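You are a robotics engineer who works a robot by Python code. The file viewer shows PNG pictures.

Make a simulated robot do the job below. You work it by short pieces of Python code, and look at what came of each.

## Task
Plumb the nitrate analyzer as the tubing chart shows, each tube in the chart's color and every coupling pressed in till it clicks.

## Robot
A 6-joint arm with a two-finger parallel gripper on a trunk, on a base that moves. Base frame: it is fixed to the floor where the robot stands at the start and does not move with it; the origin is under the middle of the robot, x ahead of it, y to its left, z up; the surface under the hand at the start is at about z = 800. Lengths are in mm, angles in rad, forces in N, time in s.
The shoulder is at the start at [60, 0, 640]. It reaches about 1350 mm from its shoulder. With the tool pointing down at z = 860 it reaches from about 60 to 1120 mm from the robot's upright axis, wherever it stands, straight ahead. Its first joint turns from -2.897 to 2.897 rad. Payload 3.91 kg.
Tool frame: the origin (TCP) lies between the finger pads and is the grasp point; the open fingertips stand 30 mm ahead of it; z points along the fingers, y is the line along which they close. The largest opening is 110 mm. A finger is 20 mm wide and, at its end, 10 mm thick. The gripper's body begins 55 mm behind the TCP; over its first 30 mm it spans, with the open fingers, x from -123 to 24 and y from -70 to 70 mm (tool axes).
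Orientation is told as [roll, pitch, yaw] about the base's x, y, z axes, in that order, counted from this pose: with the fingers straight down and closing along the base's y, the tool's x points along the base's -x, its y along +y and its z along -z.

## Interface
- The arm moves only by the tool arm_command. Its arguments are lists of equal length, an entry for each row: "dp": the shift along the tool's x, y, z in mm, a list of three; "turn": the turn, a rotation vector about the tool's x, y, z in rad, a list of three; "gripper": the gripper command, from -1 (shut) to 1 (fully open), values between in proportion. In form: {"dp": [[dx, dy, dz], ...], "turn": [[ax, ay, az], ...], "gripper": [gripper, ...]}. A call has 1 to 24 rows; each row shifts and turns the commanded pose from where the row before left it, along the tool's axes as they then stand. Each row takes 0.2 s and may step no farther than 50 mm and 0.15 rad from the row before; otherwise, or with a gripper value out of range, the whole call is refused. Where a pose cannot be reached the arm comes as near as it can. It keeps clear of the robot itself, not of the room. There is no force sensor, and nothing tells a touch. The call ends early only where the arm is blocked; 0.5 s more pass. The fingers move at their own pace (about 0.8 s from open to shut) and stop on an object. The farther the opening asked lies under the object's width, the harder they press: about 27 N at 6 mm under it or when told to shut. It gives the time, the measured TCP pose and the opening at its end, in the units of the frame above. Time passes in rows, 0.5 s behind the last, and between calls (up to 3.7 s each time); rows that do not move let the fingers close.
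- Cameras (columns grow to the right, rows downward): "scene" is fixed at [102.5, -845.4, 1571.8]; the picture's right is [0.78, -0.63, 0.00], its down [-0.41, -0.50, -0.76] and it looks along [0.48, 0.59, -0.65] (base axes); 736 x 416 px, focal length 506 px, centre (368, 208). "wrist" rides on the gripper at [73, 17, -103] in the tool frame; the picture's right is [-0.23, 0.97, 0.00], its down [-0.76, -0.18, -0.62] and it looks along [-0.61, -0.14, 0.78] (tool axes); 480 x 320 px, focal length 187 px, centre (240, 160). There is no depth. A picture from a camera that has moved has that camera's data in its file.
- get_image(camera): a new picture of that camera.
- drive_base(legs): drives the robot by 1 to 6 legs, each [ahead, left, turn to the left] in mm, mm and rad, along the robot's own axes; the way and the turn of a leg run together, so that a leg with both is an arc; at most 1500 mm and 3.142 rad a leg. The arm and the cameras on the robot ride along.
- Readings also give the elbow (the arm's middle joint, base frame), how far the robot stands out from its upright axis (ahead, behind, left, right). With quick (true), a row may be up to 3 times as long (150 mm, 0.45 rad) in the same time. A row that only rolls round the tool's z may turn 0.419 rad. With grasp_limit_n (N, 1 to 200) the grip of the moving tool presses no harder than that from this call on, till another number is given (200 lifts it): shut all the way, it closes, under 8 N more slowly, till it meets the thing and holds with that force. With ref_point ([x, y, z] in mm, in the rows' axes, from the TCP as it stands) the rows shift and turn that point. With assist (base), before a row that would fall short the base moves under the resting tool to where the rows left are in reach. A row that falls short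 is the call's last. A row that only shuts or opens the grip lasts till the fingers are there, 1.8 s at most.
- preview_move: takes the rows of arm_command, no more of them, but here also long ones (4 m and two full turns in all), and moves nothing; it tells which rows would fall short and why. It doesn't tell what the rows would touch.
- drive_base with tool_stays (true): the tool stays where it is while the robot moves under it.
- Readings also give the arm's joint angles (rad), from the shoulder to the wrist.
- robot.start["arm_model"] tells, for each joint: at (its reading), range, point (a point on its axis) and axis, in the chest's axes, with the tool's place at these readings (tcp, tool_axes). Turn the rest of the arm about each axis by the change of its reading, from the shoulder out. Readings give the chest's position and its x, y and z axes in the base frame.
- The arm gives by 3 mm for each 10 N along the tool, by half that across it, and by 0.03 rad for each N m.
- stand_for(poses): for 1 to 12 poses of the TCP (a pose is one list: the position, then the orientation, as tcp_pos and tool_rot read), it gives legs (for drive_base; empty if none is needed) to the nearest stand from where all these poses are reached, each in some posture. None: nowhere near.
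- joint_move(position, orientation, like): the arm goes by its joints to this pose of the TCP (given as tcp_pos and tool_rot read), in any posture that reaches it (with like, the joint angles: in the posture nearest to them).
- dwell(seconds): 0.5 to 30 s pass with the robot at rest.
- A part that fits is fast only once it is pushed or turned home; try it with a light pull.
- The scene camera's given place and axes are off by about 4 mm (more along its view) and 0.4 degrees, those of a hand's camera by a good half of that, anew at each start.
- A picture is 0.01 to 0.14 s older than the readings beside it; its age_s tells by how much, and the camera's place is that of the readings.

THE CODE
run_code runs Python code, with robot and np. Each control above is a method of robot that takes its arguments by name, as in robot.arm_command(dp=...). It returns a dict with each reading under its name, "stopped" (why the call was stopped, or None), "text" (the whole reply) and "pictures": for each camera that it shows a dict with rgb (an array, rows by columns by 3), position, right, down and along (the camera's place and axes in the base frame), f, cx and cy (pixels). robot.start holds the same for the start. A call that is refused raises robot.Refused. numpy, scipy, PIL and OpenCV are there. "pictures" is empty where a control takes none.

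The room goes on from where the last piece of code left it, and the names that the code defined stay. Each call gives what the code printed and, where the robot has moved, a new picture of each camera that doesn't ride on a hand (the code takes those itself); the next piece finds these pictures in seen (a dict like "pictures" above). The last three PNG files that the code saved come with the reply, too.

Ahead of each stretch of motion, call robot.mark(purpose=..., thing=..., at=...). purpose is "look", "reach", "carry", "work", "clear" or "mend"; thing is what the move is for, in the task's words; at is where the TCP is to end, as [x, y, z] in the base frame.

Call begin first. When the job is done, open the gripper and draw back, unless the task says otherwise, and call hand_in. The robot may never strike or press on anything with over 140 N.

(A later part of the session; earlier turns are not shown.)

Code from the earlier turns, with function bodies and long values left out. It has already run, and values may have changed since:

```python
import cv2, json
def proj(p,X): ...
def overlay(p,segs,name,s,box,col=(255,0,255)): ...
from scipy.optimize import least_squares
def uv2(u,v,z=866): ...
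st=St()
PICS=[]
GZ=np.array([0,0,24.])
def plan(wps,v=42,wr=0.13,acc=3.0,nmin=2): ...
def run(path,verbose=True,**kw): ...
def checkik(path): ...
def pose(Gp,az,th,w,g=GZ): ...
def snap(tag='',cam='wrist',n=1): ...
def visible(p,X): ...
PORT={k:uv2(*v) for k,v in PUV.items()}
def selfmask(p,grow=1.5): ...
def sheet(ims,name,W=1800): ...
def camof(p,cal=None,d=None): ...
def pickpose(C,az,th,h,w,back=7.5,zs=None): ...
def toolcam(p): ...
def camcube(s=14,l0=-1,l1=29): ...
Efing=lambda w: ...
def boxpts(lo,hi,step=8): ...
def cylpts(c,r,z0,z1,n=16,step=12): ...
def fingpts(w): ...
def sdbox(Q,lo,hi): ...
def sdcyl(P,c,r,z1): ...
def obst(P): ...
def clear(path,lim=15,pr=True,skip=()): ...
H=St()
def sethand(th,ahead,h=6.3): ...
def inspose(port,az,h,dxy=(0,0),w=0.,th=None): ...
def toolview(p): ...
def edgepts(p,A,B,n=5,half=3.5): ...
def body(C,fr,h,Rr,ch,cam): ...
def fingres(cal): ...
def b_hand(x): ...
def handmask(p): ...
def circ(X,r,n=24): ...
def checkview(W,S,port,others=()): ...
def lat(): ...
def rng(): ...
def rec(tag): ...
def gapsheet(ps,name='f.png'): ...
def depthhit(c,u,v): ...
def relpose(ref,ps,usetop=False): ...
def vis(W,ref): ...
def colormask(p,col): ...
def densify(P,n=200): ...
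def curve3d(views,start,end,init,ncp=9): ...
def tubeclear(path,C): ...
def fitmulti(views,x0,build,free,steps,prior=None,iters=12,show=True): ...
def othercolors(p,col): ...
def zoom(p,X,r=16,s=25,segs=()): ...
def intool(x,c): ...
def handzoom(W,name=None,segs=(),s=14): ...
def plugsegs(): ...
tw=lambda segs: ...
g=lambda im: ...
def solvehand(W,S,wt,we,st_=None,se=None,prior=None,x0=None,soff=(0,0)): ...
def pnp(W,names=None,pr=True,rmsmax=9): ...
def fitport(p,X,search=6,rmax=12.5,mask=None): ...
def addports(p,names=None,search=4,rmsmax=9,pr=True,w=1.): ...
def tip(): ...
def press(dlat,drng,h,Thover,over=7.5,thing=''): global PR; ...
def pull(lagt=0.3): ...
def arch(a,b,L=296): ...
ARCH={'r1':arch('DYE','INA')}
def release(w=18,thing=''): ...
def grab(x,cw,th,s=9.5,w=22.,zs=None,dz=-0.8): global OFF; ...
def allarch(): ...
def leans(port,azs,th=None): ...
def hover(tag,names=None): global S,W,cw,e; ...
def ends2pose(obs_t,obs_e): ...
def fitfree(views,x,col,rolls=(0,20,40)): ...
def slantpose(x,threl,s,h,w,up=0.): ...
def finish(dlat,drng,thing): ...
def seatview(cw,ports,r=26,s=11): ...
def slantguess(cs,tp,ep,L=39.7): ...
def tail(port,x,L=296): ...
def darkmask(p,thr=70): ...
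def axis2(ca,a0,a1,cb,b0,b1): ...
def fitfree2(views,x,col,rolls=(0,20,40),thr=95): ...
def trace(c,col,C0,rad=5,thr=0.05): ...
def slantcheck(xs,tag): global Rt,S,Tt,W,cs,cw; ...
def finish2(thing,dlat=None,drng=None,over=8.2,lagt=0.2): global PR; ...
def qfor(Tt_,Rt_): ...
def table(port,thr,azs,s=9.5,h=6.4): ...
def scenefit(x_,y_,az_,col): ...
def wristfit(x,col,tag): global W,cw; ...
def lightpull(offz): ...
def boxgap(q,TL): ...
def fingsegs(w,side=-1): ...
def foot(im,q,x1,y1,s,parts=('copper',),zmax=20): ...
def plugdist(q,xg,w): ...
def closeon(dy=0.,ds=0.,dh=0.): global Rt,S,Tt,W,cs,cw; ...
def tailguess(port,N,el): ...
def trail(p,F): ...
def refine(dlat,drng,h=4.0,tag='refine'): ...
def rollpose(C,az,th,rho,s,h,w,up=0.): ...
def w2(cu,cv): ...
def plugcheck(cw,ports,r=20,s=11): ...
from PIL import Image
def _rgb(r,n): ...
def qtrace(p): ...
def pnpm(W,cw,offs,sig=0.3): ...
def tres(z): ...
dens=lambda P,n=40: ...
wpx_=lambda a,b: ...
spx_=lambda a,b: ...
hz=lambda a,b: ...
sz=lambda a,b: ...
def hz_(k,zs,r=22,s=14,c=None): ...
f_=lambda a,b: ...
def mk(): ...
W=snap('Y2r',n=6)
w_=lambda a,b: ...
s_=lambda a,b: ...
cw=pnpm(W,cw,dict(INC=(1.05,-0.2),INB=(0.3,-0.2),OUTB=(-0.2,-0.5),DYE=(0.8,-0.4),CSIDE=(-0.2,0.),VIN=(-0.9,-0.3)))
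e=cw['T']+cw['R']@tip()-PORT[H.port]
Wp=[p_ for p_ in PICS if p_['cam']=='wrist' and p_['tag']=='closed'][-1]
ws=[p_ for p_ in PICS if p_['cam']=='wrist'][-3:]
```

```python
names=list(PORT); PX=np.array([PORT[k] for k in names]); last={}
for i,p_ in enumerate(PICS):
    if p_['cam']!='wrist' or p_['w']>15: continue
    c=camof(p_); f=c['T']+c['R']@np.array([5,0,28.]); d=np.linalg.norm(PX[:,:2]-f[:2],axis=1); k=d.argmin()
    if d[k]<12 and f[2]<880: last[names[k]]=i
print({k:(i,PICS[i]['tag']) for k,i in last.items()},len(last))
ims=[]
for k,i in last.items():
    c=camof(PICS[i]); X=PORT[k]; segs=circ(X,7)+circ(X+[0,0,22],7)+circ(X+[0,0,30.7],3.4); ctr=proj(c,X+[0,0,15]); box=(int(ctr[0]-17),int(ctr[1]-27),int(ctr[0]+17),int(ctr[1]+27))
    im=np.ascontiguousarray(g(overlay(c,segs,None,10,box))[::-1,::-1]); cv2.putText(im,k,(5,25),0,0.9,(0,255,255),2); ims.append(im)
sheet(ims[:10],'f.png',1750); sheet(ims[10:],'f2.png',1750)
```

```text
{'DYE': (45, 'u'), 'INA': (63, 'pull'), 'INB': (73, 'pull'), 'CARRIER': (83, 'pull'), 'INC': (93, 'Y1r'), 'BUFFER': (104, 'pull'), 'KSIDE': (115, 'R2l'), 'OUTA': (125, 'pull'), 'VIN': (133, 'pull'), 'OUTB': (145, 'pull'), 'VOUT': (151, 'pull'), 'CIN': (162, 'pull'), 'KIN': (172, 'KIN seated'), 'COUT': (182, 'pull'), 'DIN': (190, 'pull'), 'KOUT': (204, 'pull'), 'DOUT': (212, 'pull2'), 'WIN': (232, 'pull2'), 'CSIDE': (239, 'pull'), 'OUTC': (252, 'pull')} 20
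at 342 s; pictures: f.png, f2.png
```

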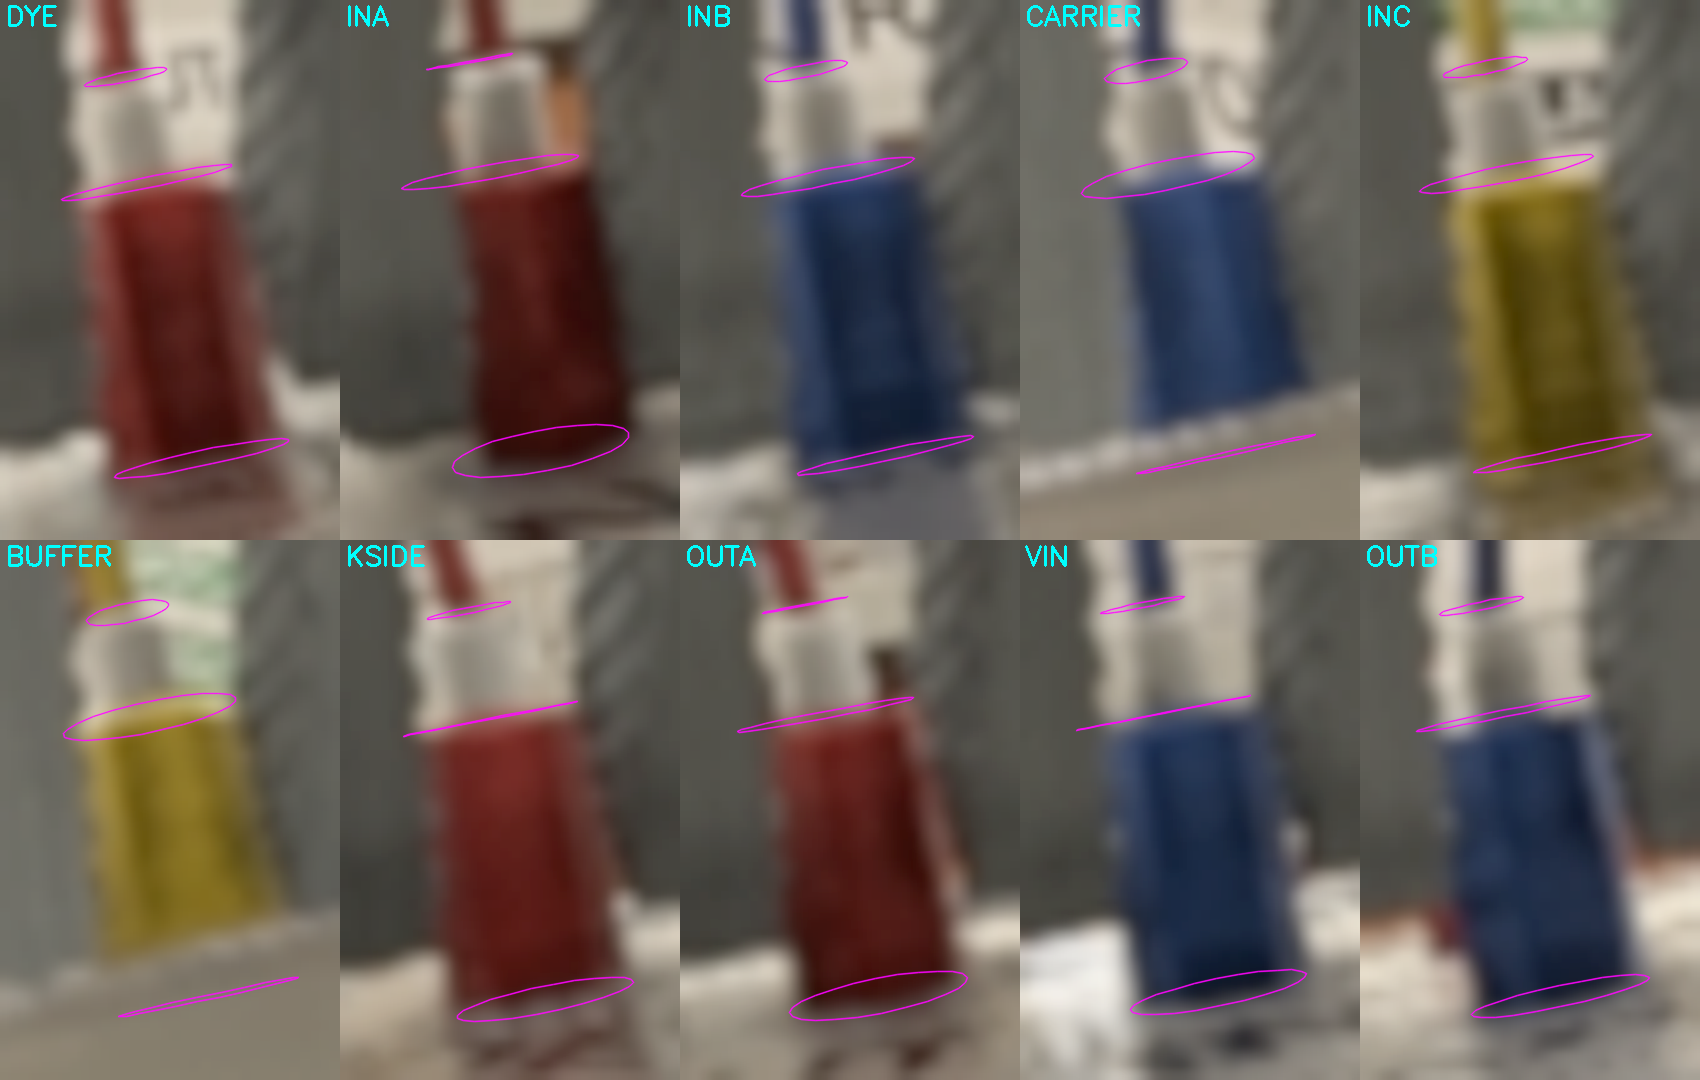

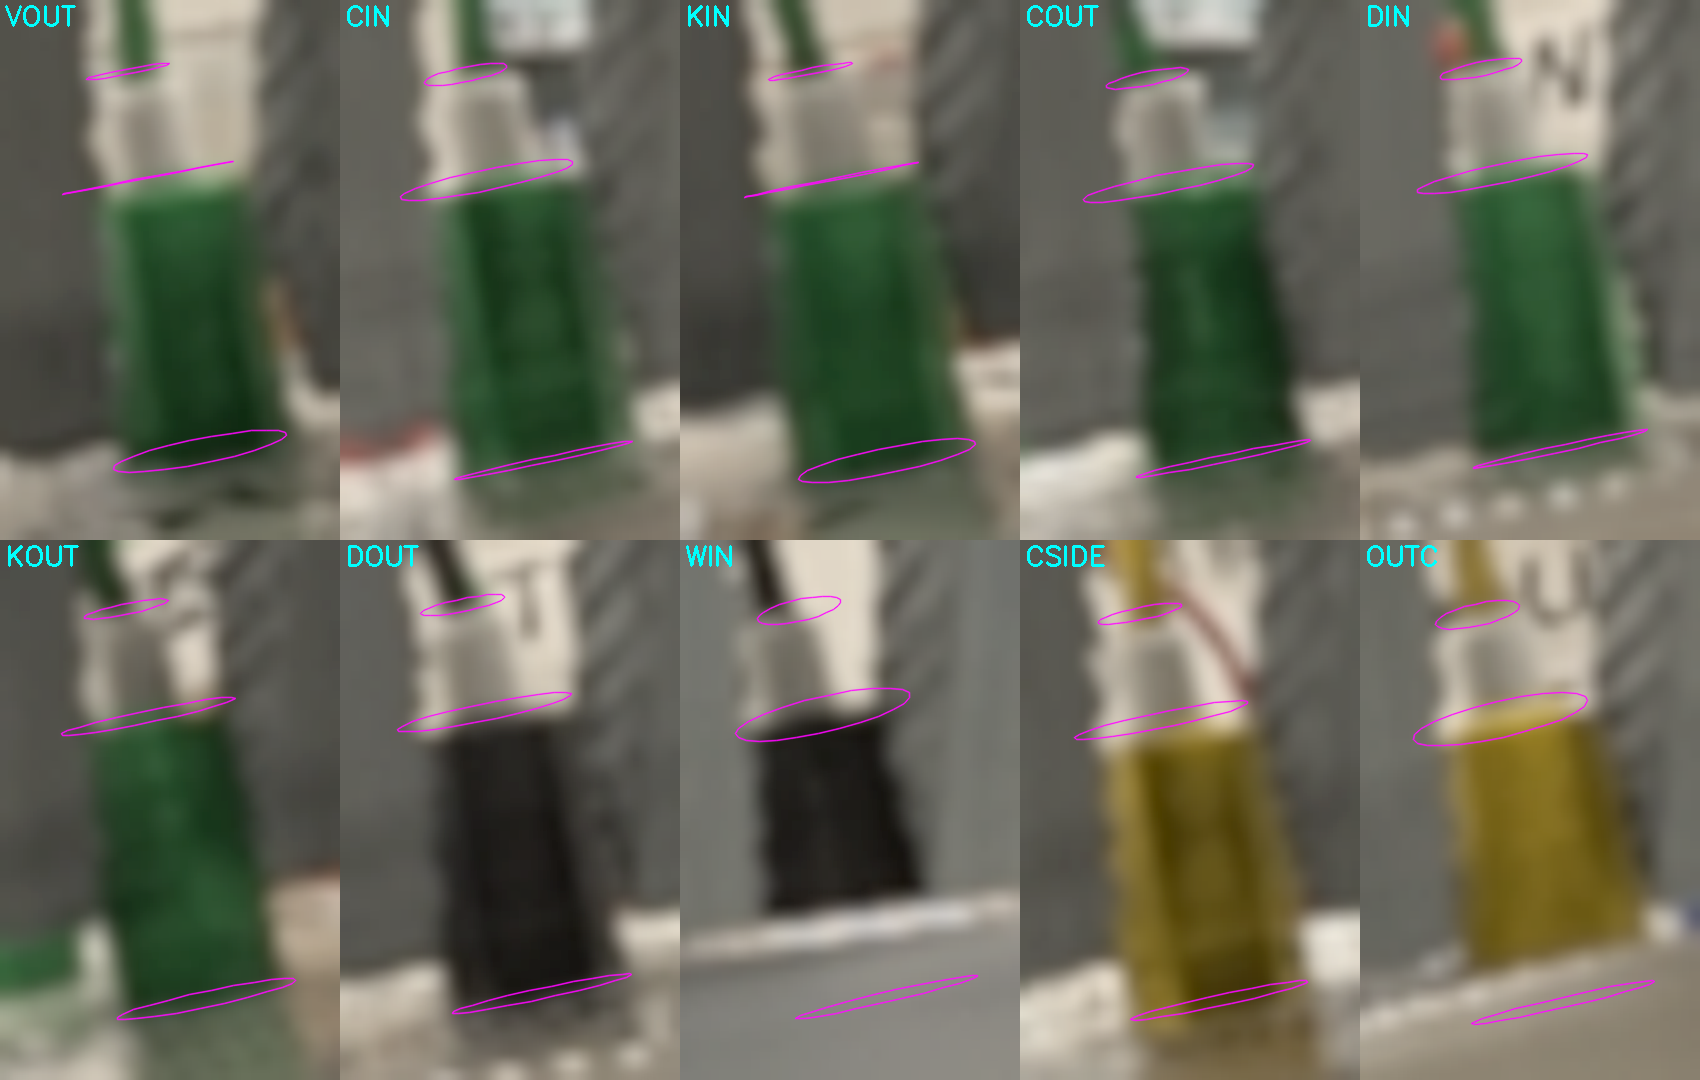

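```python
release(17.3,'yellow coupling at PUMP OUT C'); OFF=np.array([-1.8,1.5,1.0])
G0=st.T+st.R@GZ
p=plan([(st.T-st.R[:,2]*28+[0,0,2],st.R,17.3),pose(G0-st.R[:,2]*50+[0,0,8],200,-65,45)],v=36); checkik(p); clear(p,15); run(p)
W=snap('OUTC after',n=6); cw=camof(W); plugcheck(cw,['OUTC','CSIDE','INC','OUTB','BUFFER','DYE'],r=18,s=15)
Image.fromarray(W['rgb']).resize((1440,960),Image.LANCZOS).rotate(180).save('w_now.png')
```

```text
w 17.9
rows 4 max joint step 0.09 min j5 0.89 ok [ 0.68 -0.03  2.13  1.41  0.91 -1.92]
clear [(-2.7, ('fingers', 'plugs'), 0), (8.4, ('fingers', 'analyzer'), 0), (9.1, ('fingers', 'blocks'), 0)]
t 344.3 rows 4 tcp [ 643.5 -264.9  912.7] err [0.  1.5 1.3] rot err [ 0.003 -0.007  0.004] w 44.4 
OUTC 1.03 mm/px; CSIDE 0.98 mm/px; INC 1.34 mm/px; OUTB 1.32 mm/px; BUFFER 1.92 mm/px; DYE 1.73 mm/px;
at 344 s; pictures: scene, f.png, w_now.png
```

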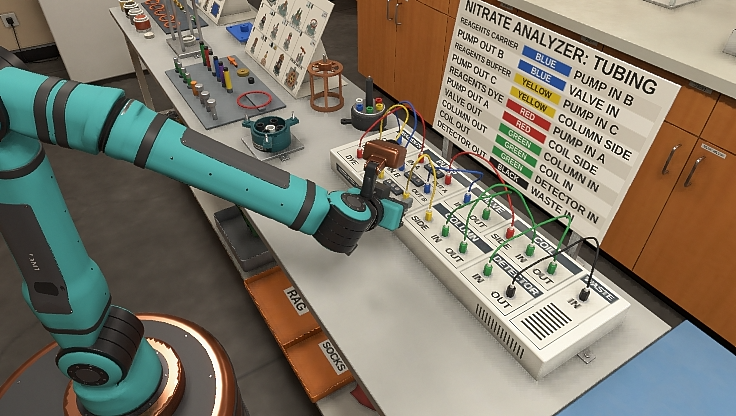

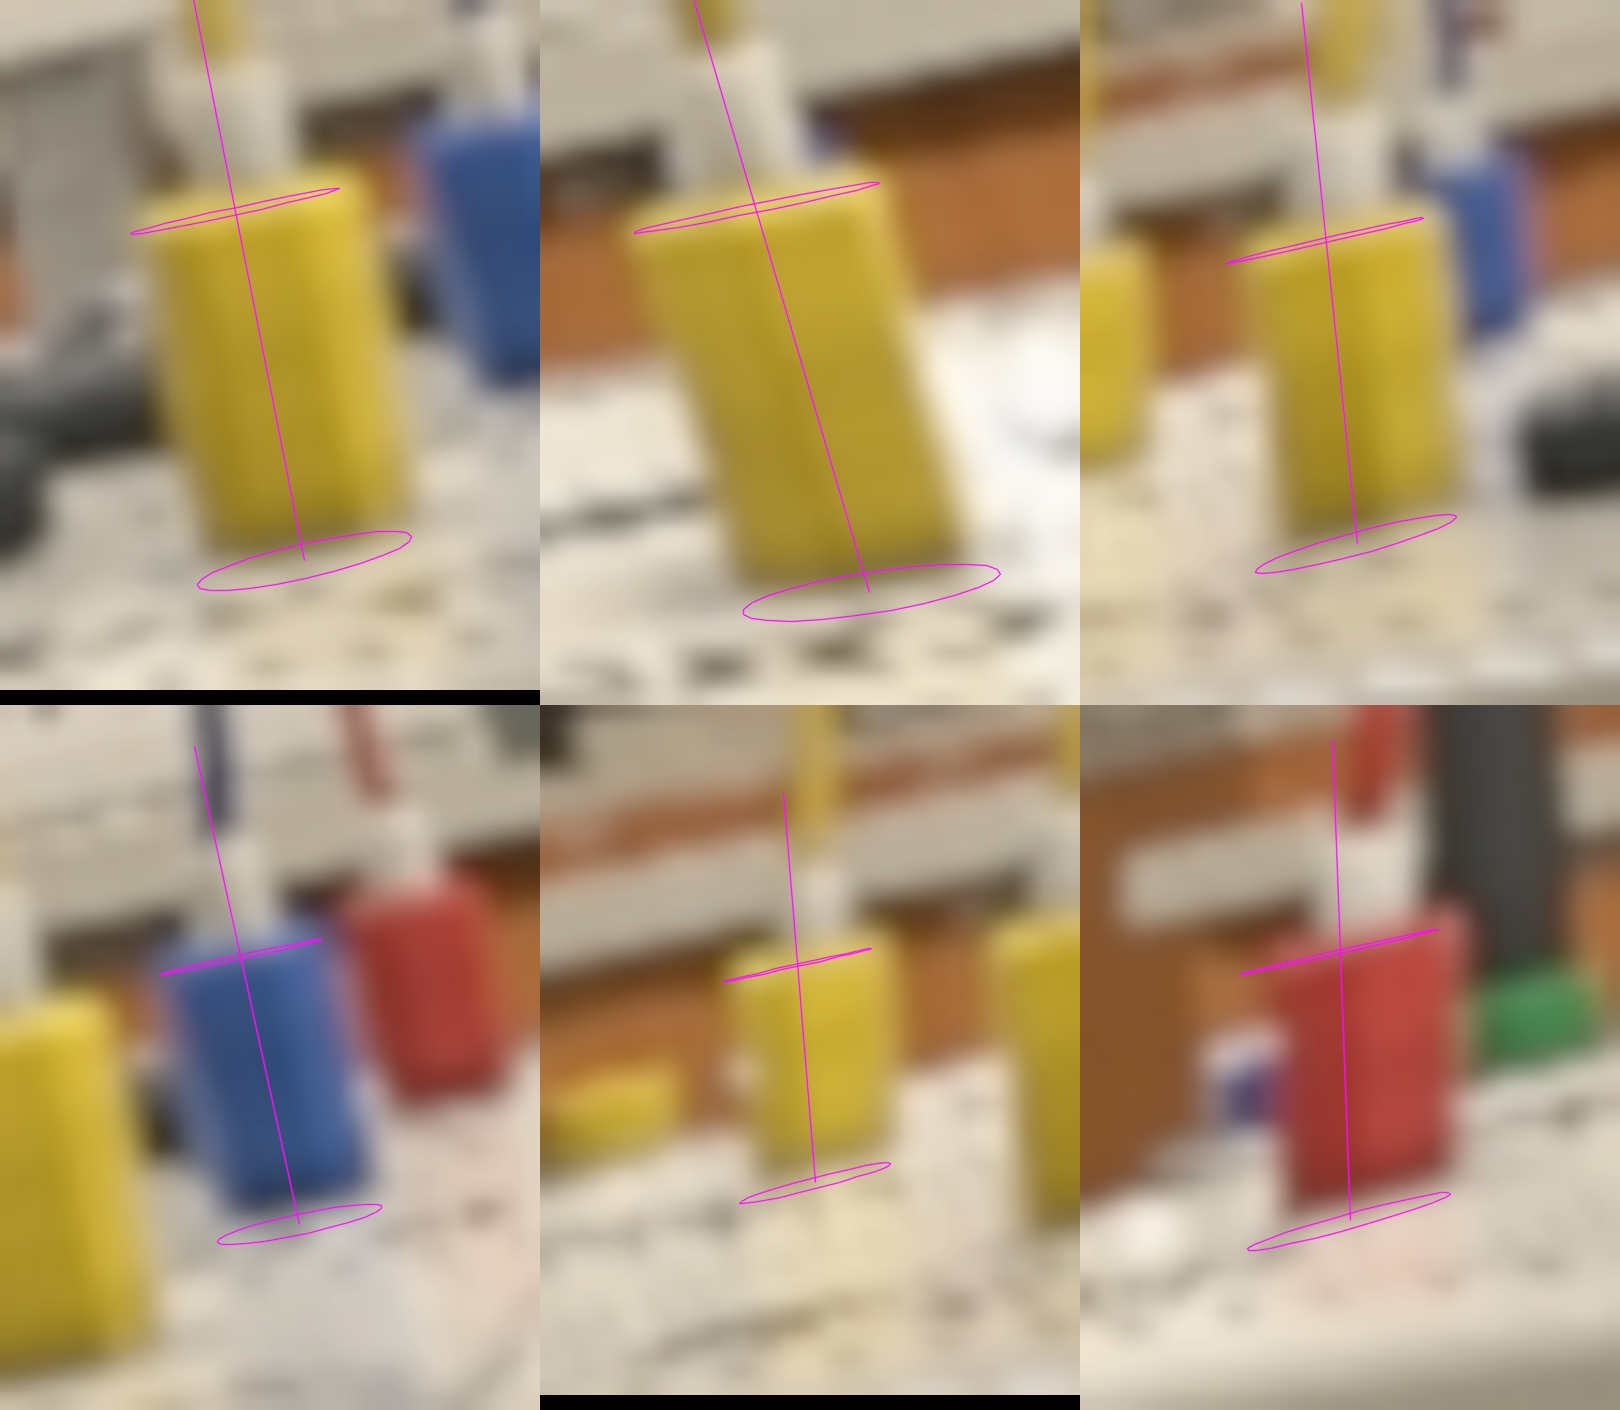

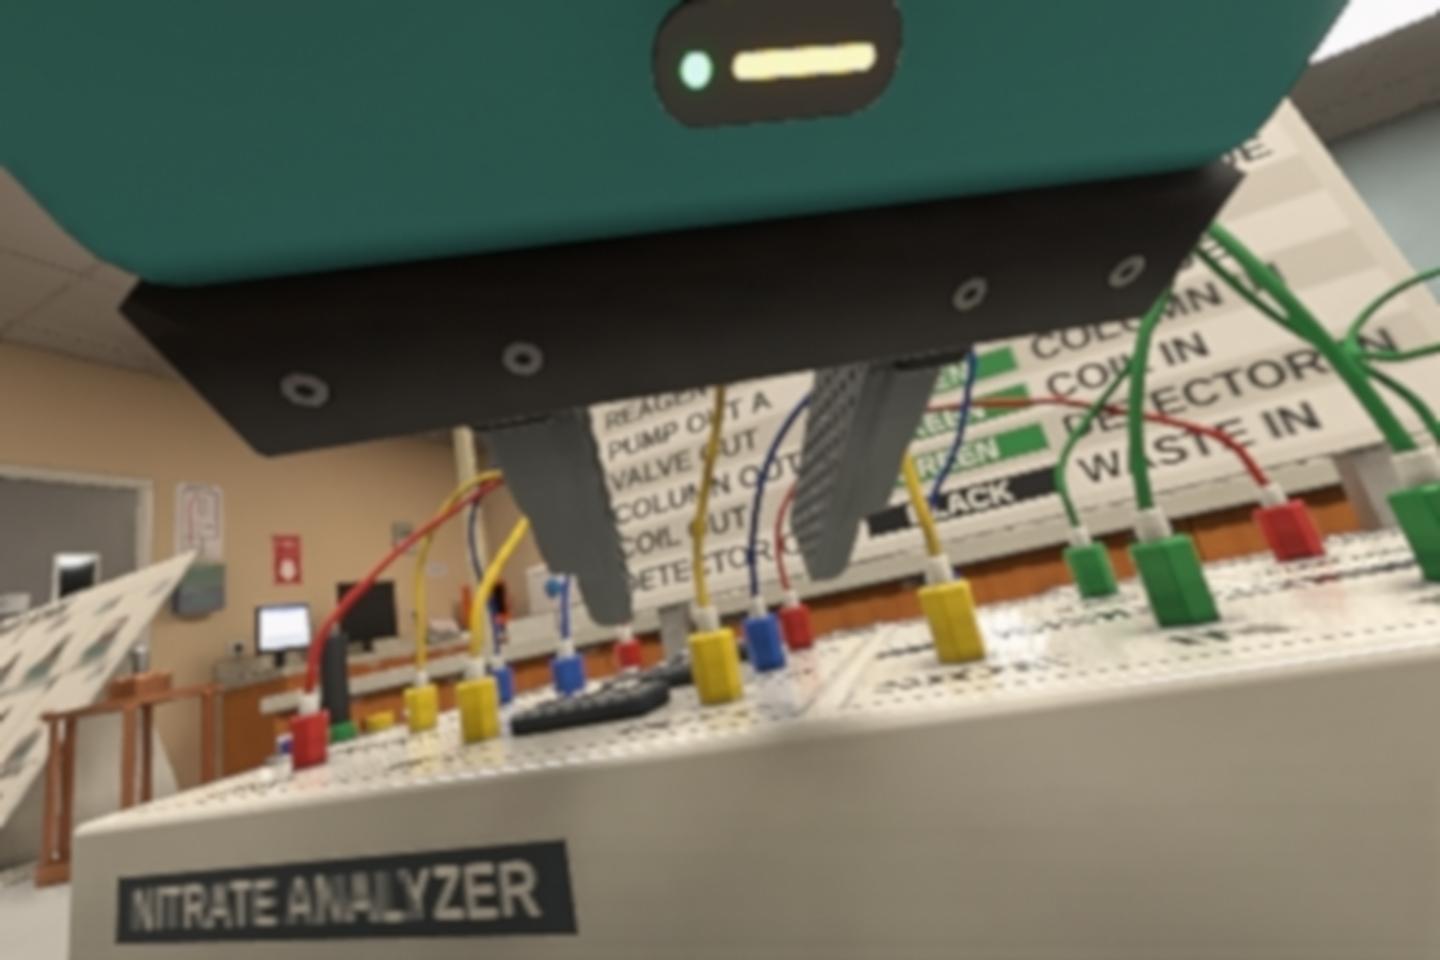

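```python
from scipy.ndimage import map_coordinates
COL=dict(CARRIER='blue',INB='blue',OUTB='blue',VIN='blue',BUFFER='yellow',INC='yellow',OUTC='yellow',CSIDE='yellow',DYE='red',INA='red',OUTA='red',KSIDE='red',VOUT='green',CIN='green',COUT='green',KIN='green',KOUT='green',DIN='green',DOUT='black',WIN='black')
rows=[]
for i,p_ in enumerate(PICS):
    if p_['cam']!='wrist': continue
    c=camof(p_,d=np.zeros(6)); o=c['position']
    if not 858<o[2]<915: continue
    lum=p_['rgb'].astype(float); sm=selfmask(p_); on=[k for k in COL if last[k]<i]
    for k in on:
        X=PORT[k]; D=np.linalg.norm(X-o)
        if D>330 or not visible(c,X+[0,0,30]) or not visible(c,X+[0,0,10]): continue
        hv=(o-X); hv[2]=0; hv/=np.linalg.norm(hv); sd=np.cross([0,0,1.],hv)
        # skip when another plug is in front
        if any(0<(PORT[j]-X)@hv<np.linalg.norm((o-X)[:2]) and abs((PORT[j]-X)@sd)<10 for j in on if j!=k): continue
        r0=3.4 if o[2]>882 else 6.9; zs=np.arange(15,28.01,.25)
        P=np.array([X+hv*r0+sd*s+[0,0,z] for z in zs for s in (-1.5,0,1.5)]); uv=proj(c,P)
        if sm[np.clip(uv[:,1].round().astype(int),0,319),np.clip(uv[:,0].round().astype(int),0,479)].any(): continue
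        ch={'blue':0,'yellow':2,'red':1,'green':0,'black':1}[COL[k]]
        v=map_coordinates(lum[...,ch],[uv[:,1],uv[:,0]],order=1).reshape(-1,3).mean(1); lo=v[(zs>16.5)&(zs<18.5)].mean(); hi=v[(zs>25.5)&(zs<27)].mean()
        if hi-lo<45 or v[zs<19].std()>9: continue
        t=(v-lo)/(hi-lo); j=np.where((t[:-1]<.5)&(t[1:]>=.5))[0]
        if len(j)!=1: continue
        z=zs[j[0]]+.25*(.5-t[j[0]])/(t[j[0]+1]-t[j[0]]); rows.append((i,k,z-22,D,X-o))
pics=sorted({r[0] for r in rows if sum(q[0]==r[0] for q in rows)>=2}); rows=[r for r in rows if r[0] in pics]; ks=list(COL)
def res(z):
    dz=z[:20]; cp=z[21:].reshape(-1,3)
    r=np.array([(m-dz[ks.index(k)]-z[20]-cp[pics.index(i),0]-cp[pics.index(i),1]*d[0]*1e-3-cp[pics.index(i),2]*d[1]*1e-3)/(0.15+D*0.0011) for i,k,m,D,d in rows])
    return np.r_[r/np.sqrt(np.sqrt(1+(r/2)**2)),(cp/[.6,2.5,2.5]).ravel(),dz/3]
s=least_squares(res,np.zeros(21+3*len(pics))); sd=np.sqrt(np.diag(np.linalg.inv(s.jac.T@s.jac)))
print(len(rows),len(pics),'common %.2f'%s.x[20])
for j,k in enumerate(ks): print('%-8s %+.2f n=%d'%(k,s.x[j]-np.median(s.x[:20]),sum(r[1]==k for r in rows)))
```

```text
175 50 common -0.83
CARRIER  +0.10 n=3
INB      +0.02 n=16
OUTB     -0.22 n=4
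VIN      -0.27 n=21
BUFFER   -0.01 n=3
INC      +0.11 n=6
OUTC     -0.40 n=1
CSIDE    -0.63 n=3
DYE      +0.31 n=11
INA      -0.13 n=14
OUTA     -0.08 n=9
KSIDE    +0.05 n=17
VOUT     -0.25 n=20
CIN      +0.01 n=15
COUT     +0.01 n=14
KIN      -0.22 n=3
KOUT     -0.13 n=3
DIN      +0.13 n=9
DOUT     +0.19 n=2
WIN      +0.11 n=1
at 344 s; pictures: none, as the robot has not moved
```

```python
ARCH['y2']=arch('CSIDE','OUTC')
p=plan([pose(uv2(277,-50,918),200,-60,70),pose(uv2(295,-150,960),198,-45,110)],v=40); checkik(p); clear(p,30); print(tubeclear(p,allarch()))
robot.mark(purpose='clear',thing='nitrate analyzer',at=p[-1][0].round().tolist()); run(p)
W=snap('final',n=6); S=snap('final','scene',n=8)
Image.fromarray(S['rgb'][80:340,320:660]).resize((1700,1300),Image.LANCZOS).save('s_now.png')
Image.fromarray(W['rgb']).resize((1440,960),Image.LANCZOS).rotate(180).save('w_now.png')
S_first=[p_ for p_ in PICS if p_['cam']=='scene'][0]
Image.fromarray(np.concatenate([robot.start['pictures']['scene']['rgb'],S['rgb']],0)).resize((1472,1664),Image.LANCZOS).save('f.png')
```

```text
rows 7 max joint step 0.13 min j5 0.91 ok [ 0.82 -0.27  2.11  0.82  1.07 -1.45]
clear [(26.7, ('fingers', 'plugs'), 0)]
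(31.0, 'fingers', 0)
t 346.0 rows 7 tcp [ 486.8 -262.1  977.9] err [-2.7  3.2  0.9] rot err [ 0.003  0.002 -0.003] w 109.2
at 346 s; pictures: scene, s_now.png, w_now.png, f.png
```

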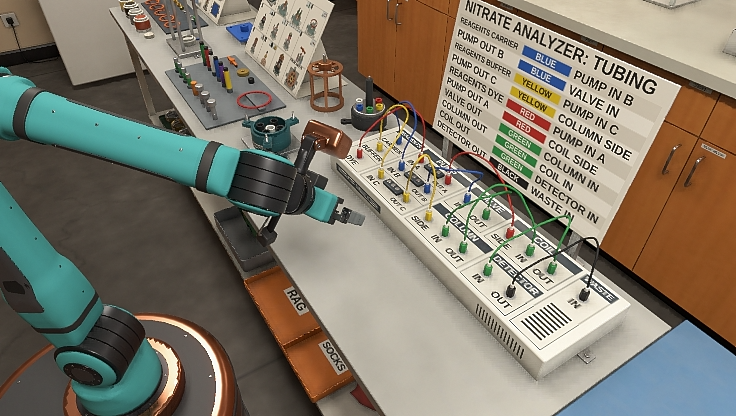

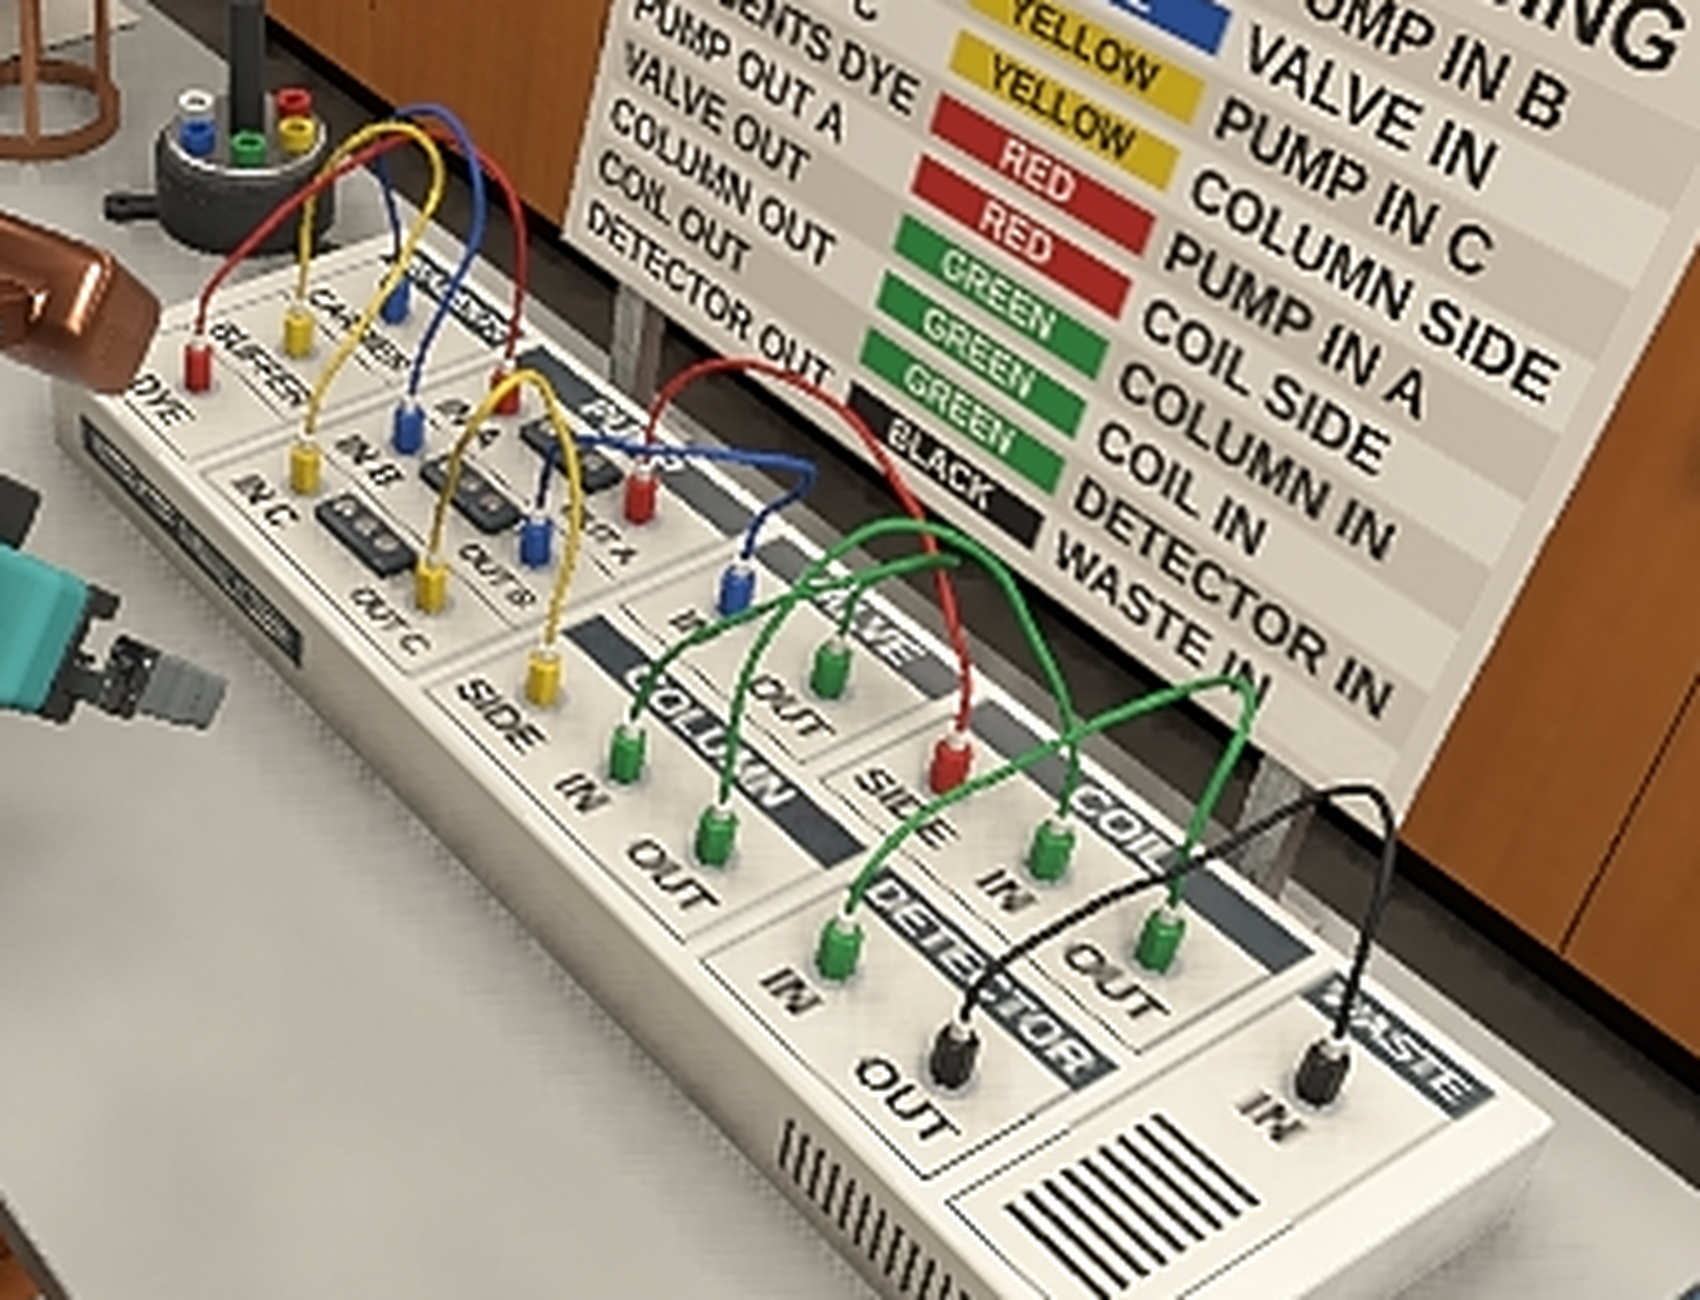

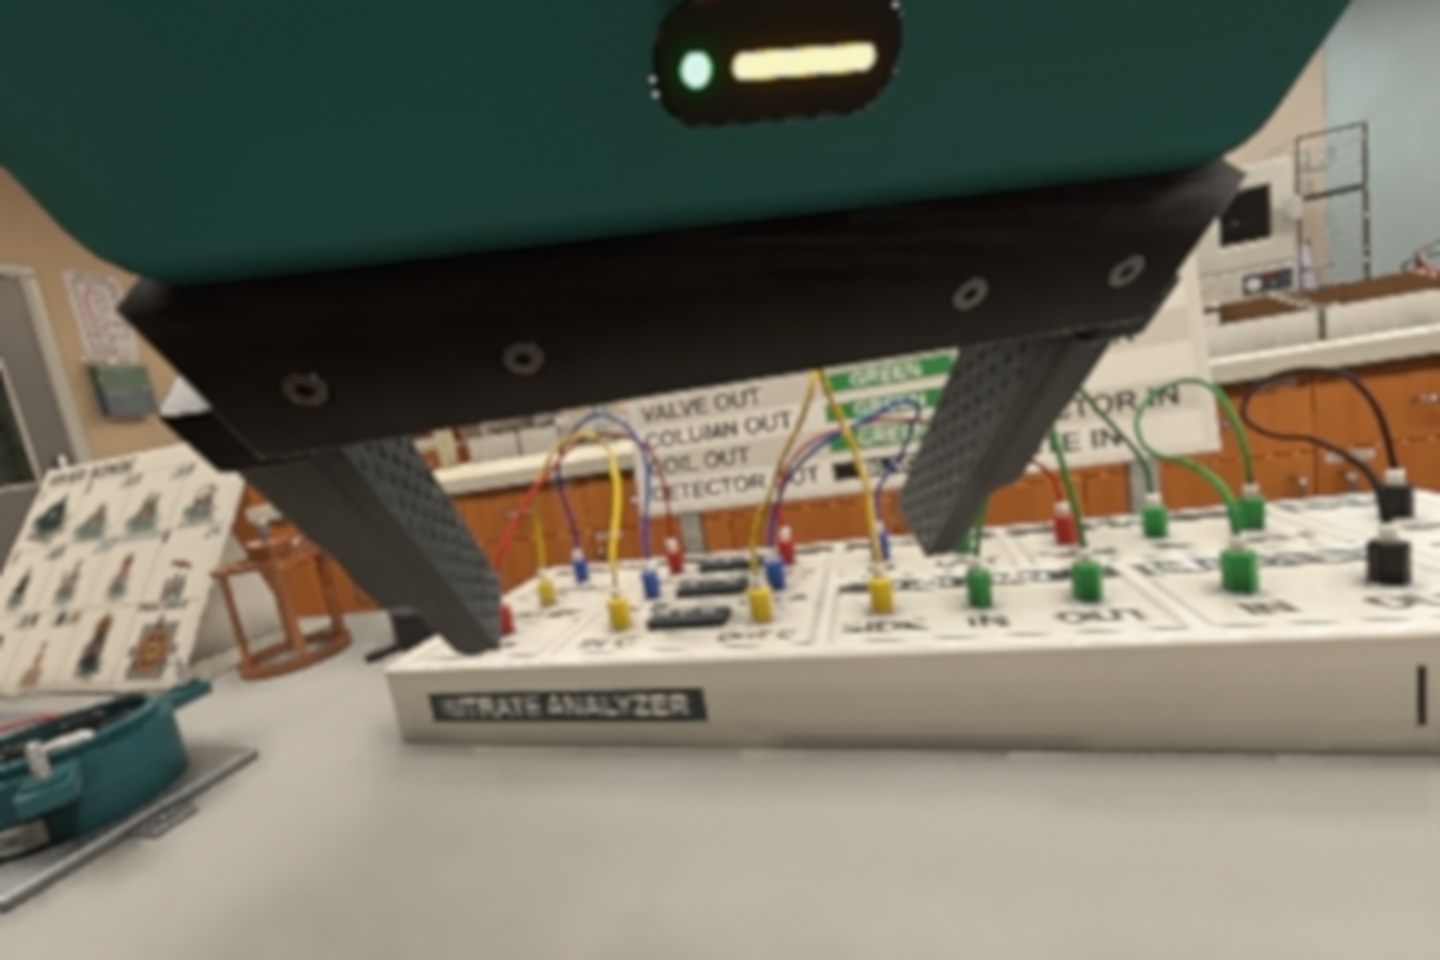

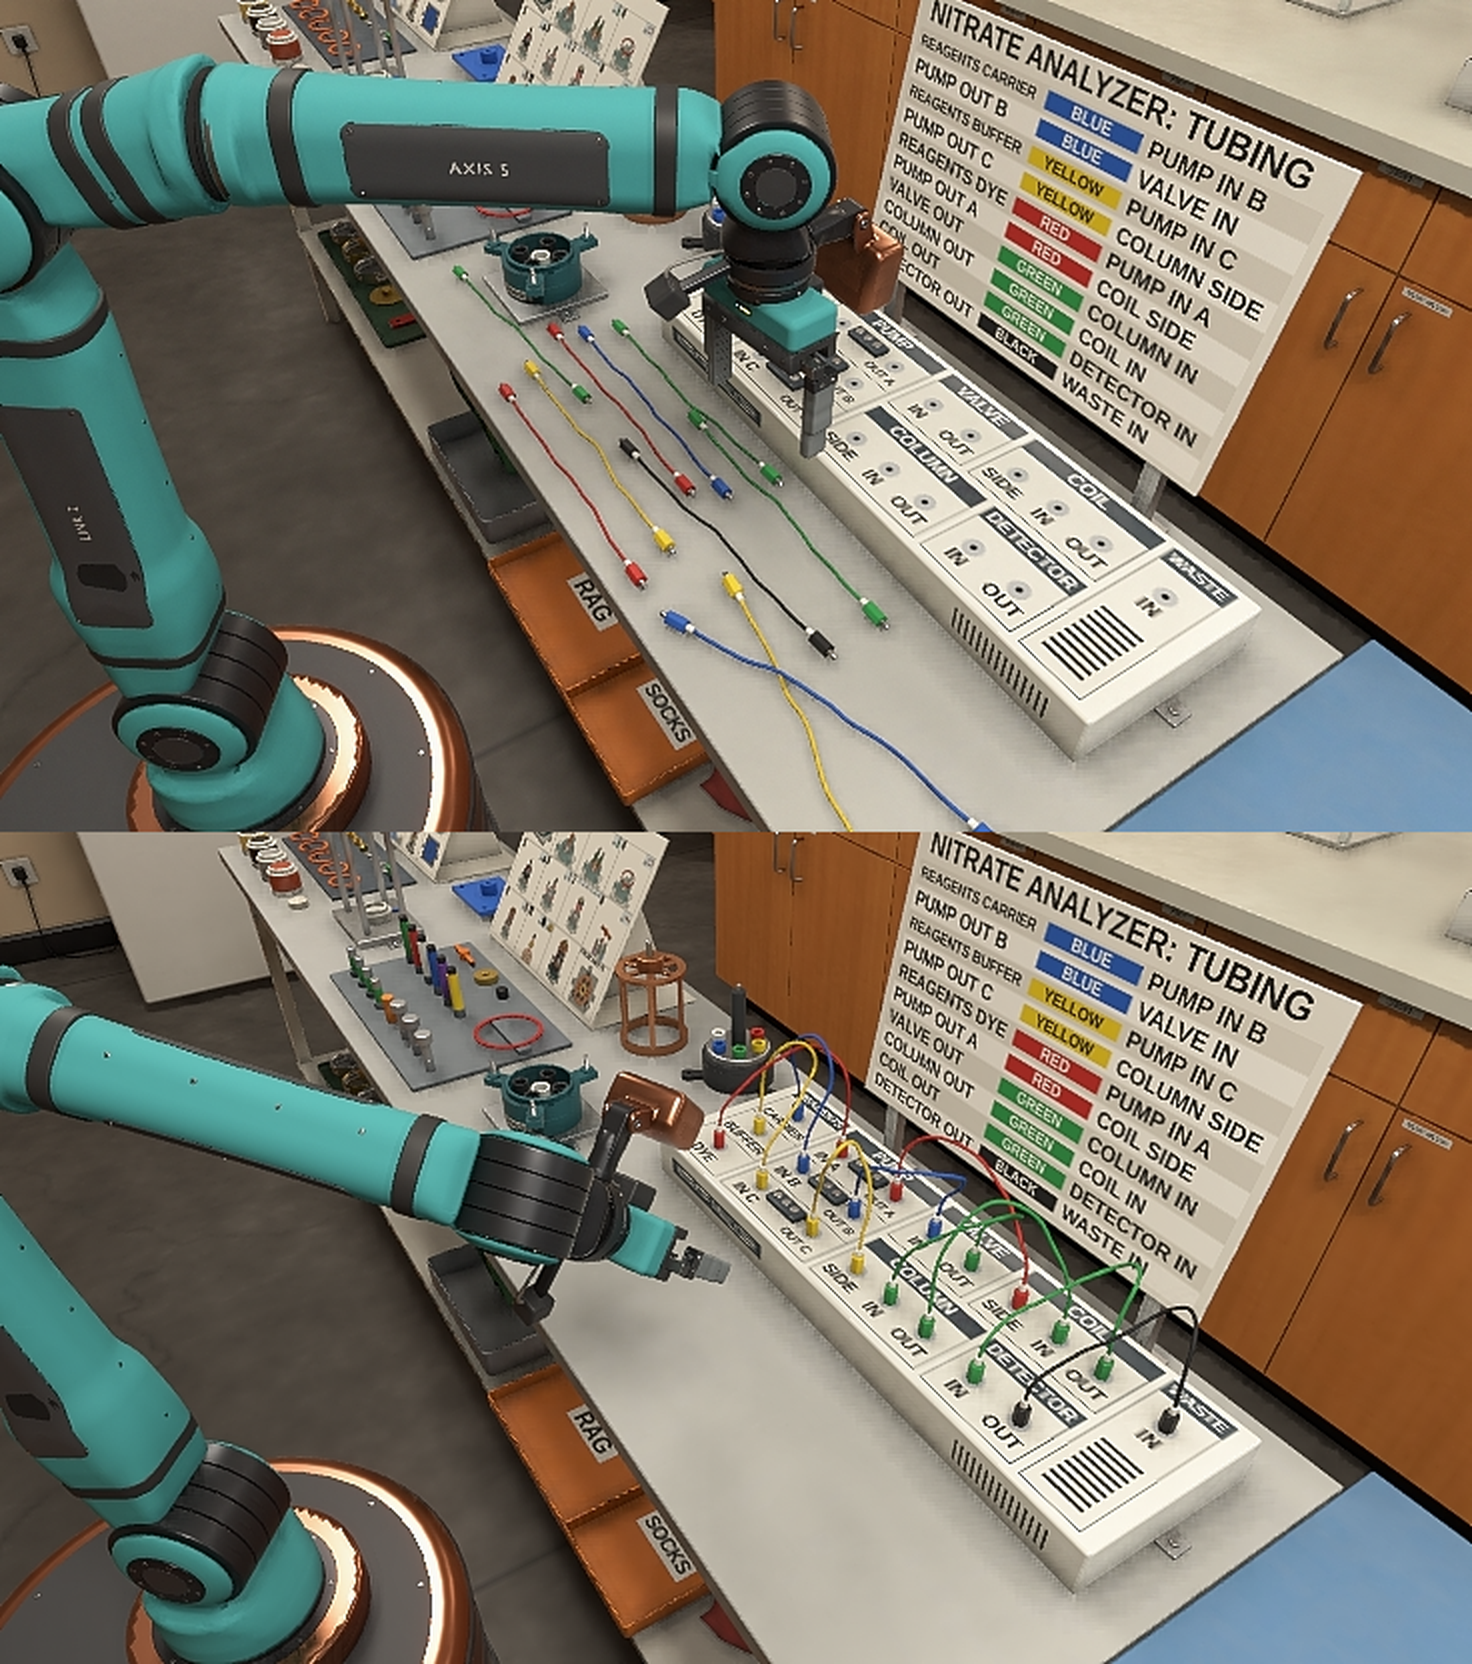

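Request:
hand_in()

```text
Handed in.
```

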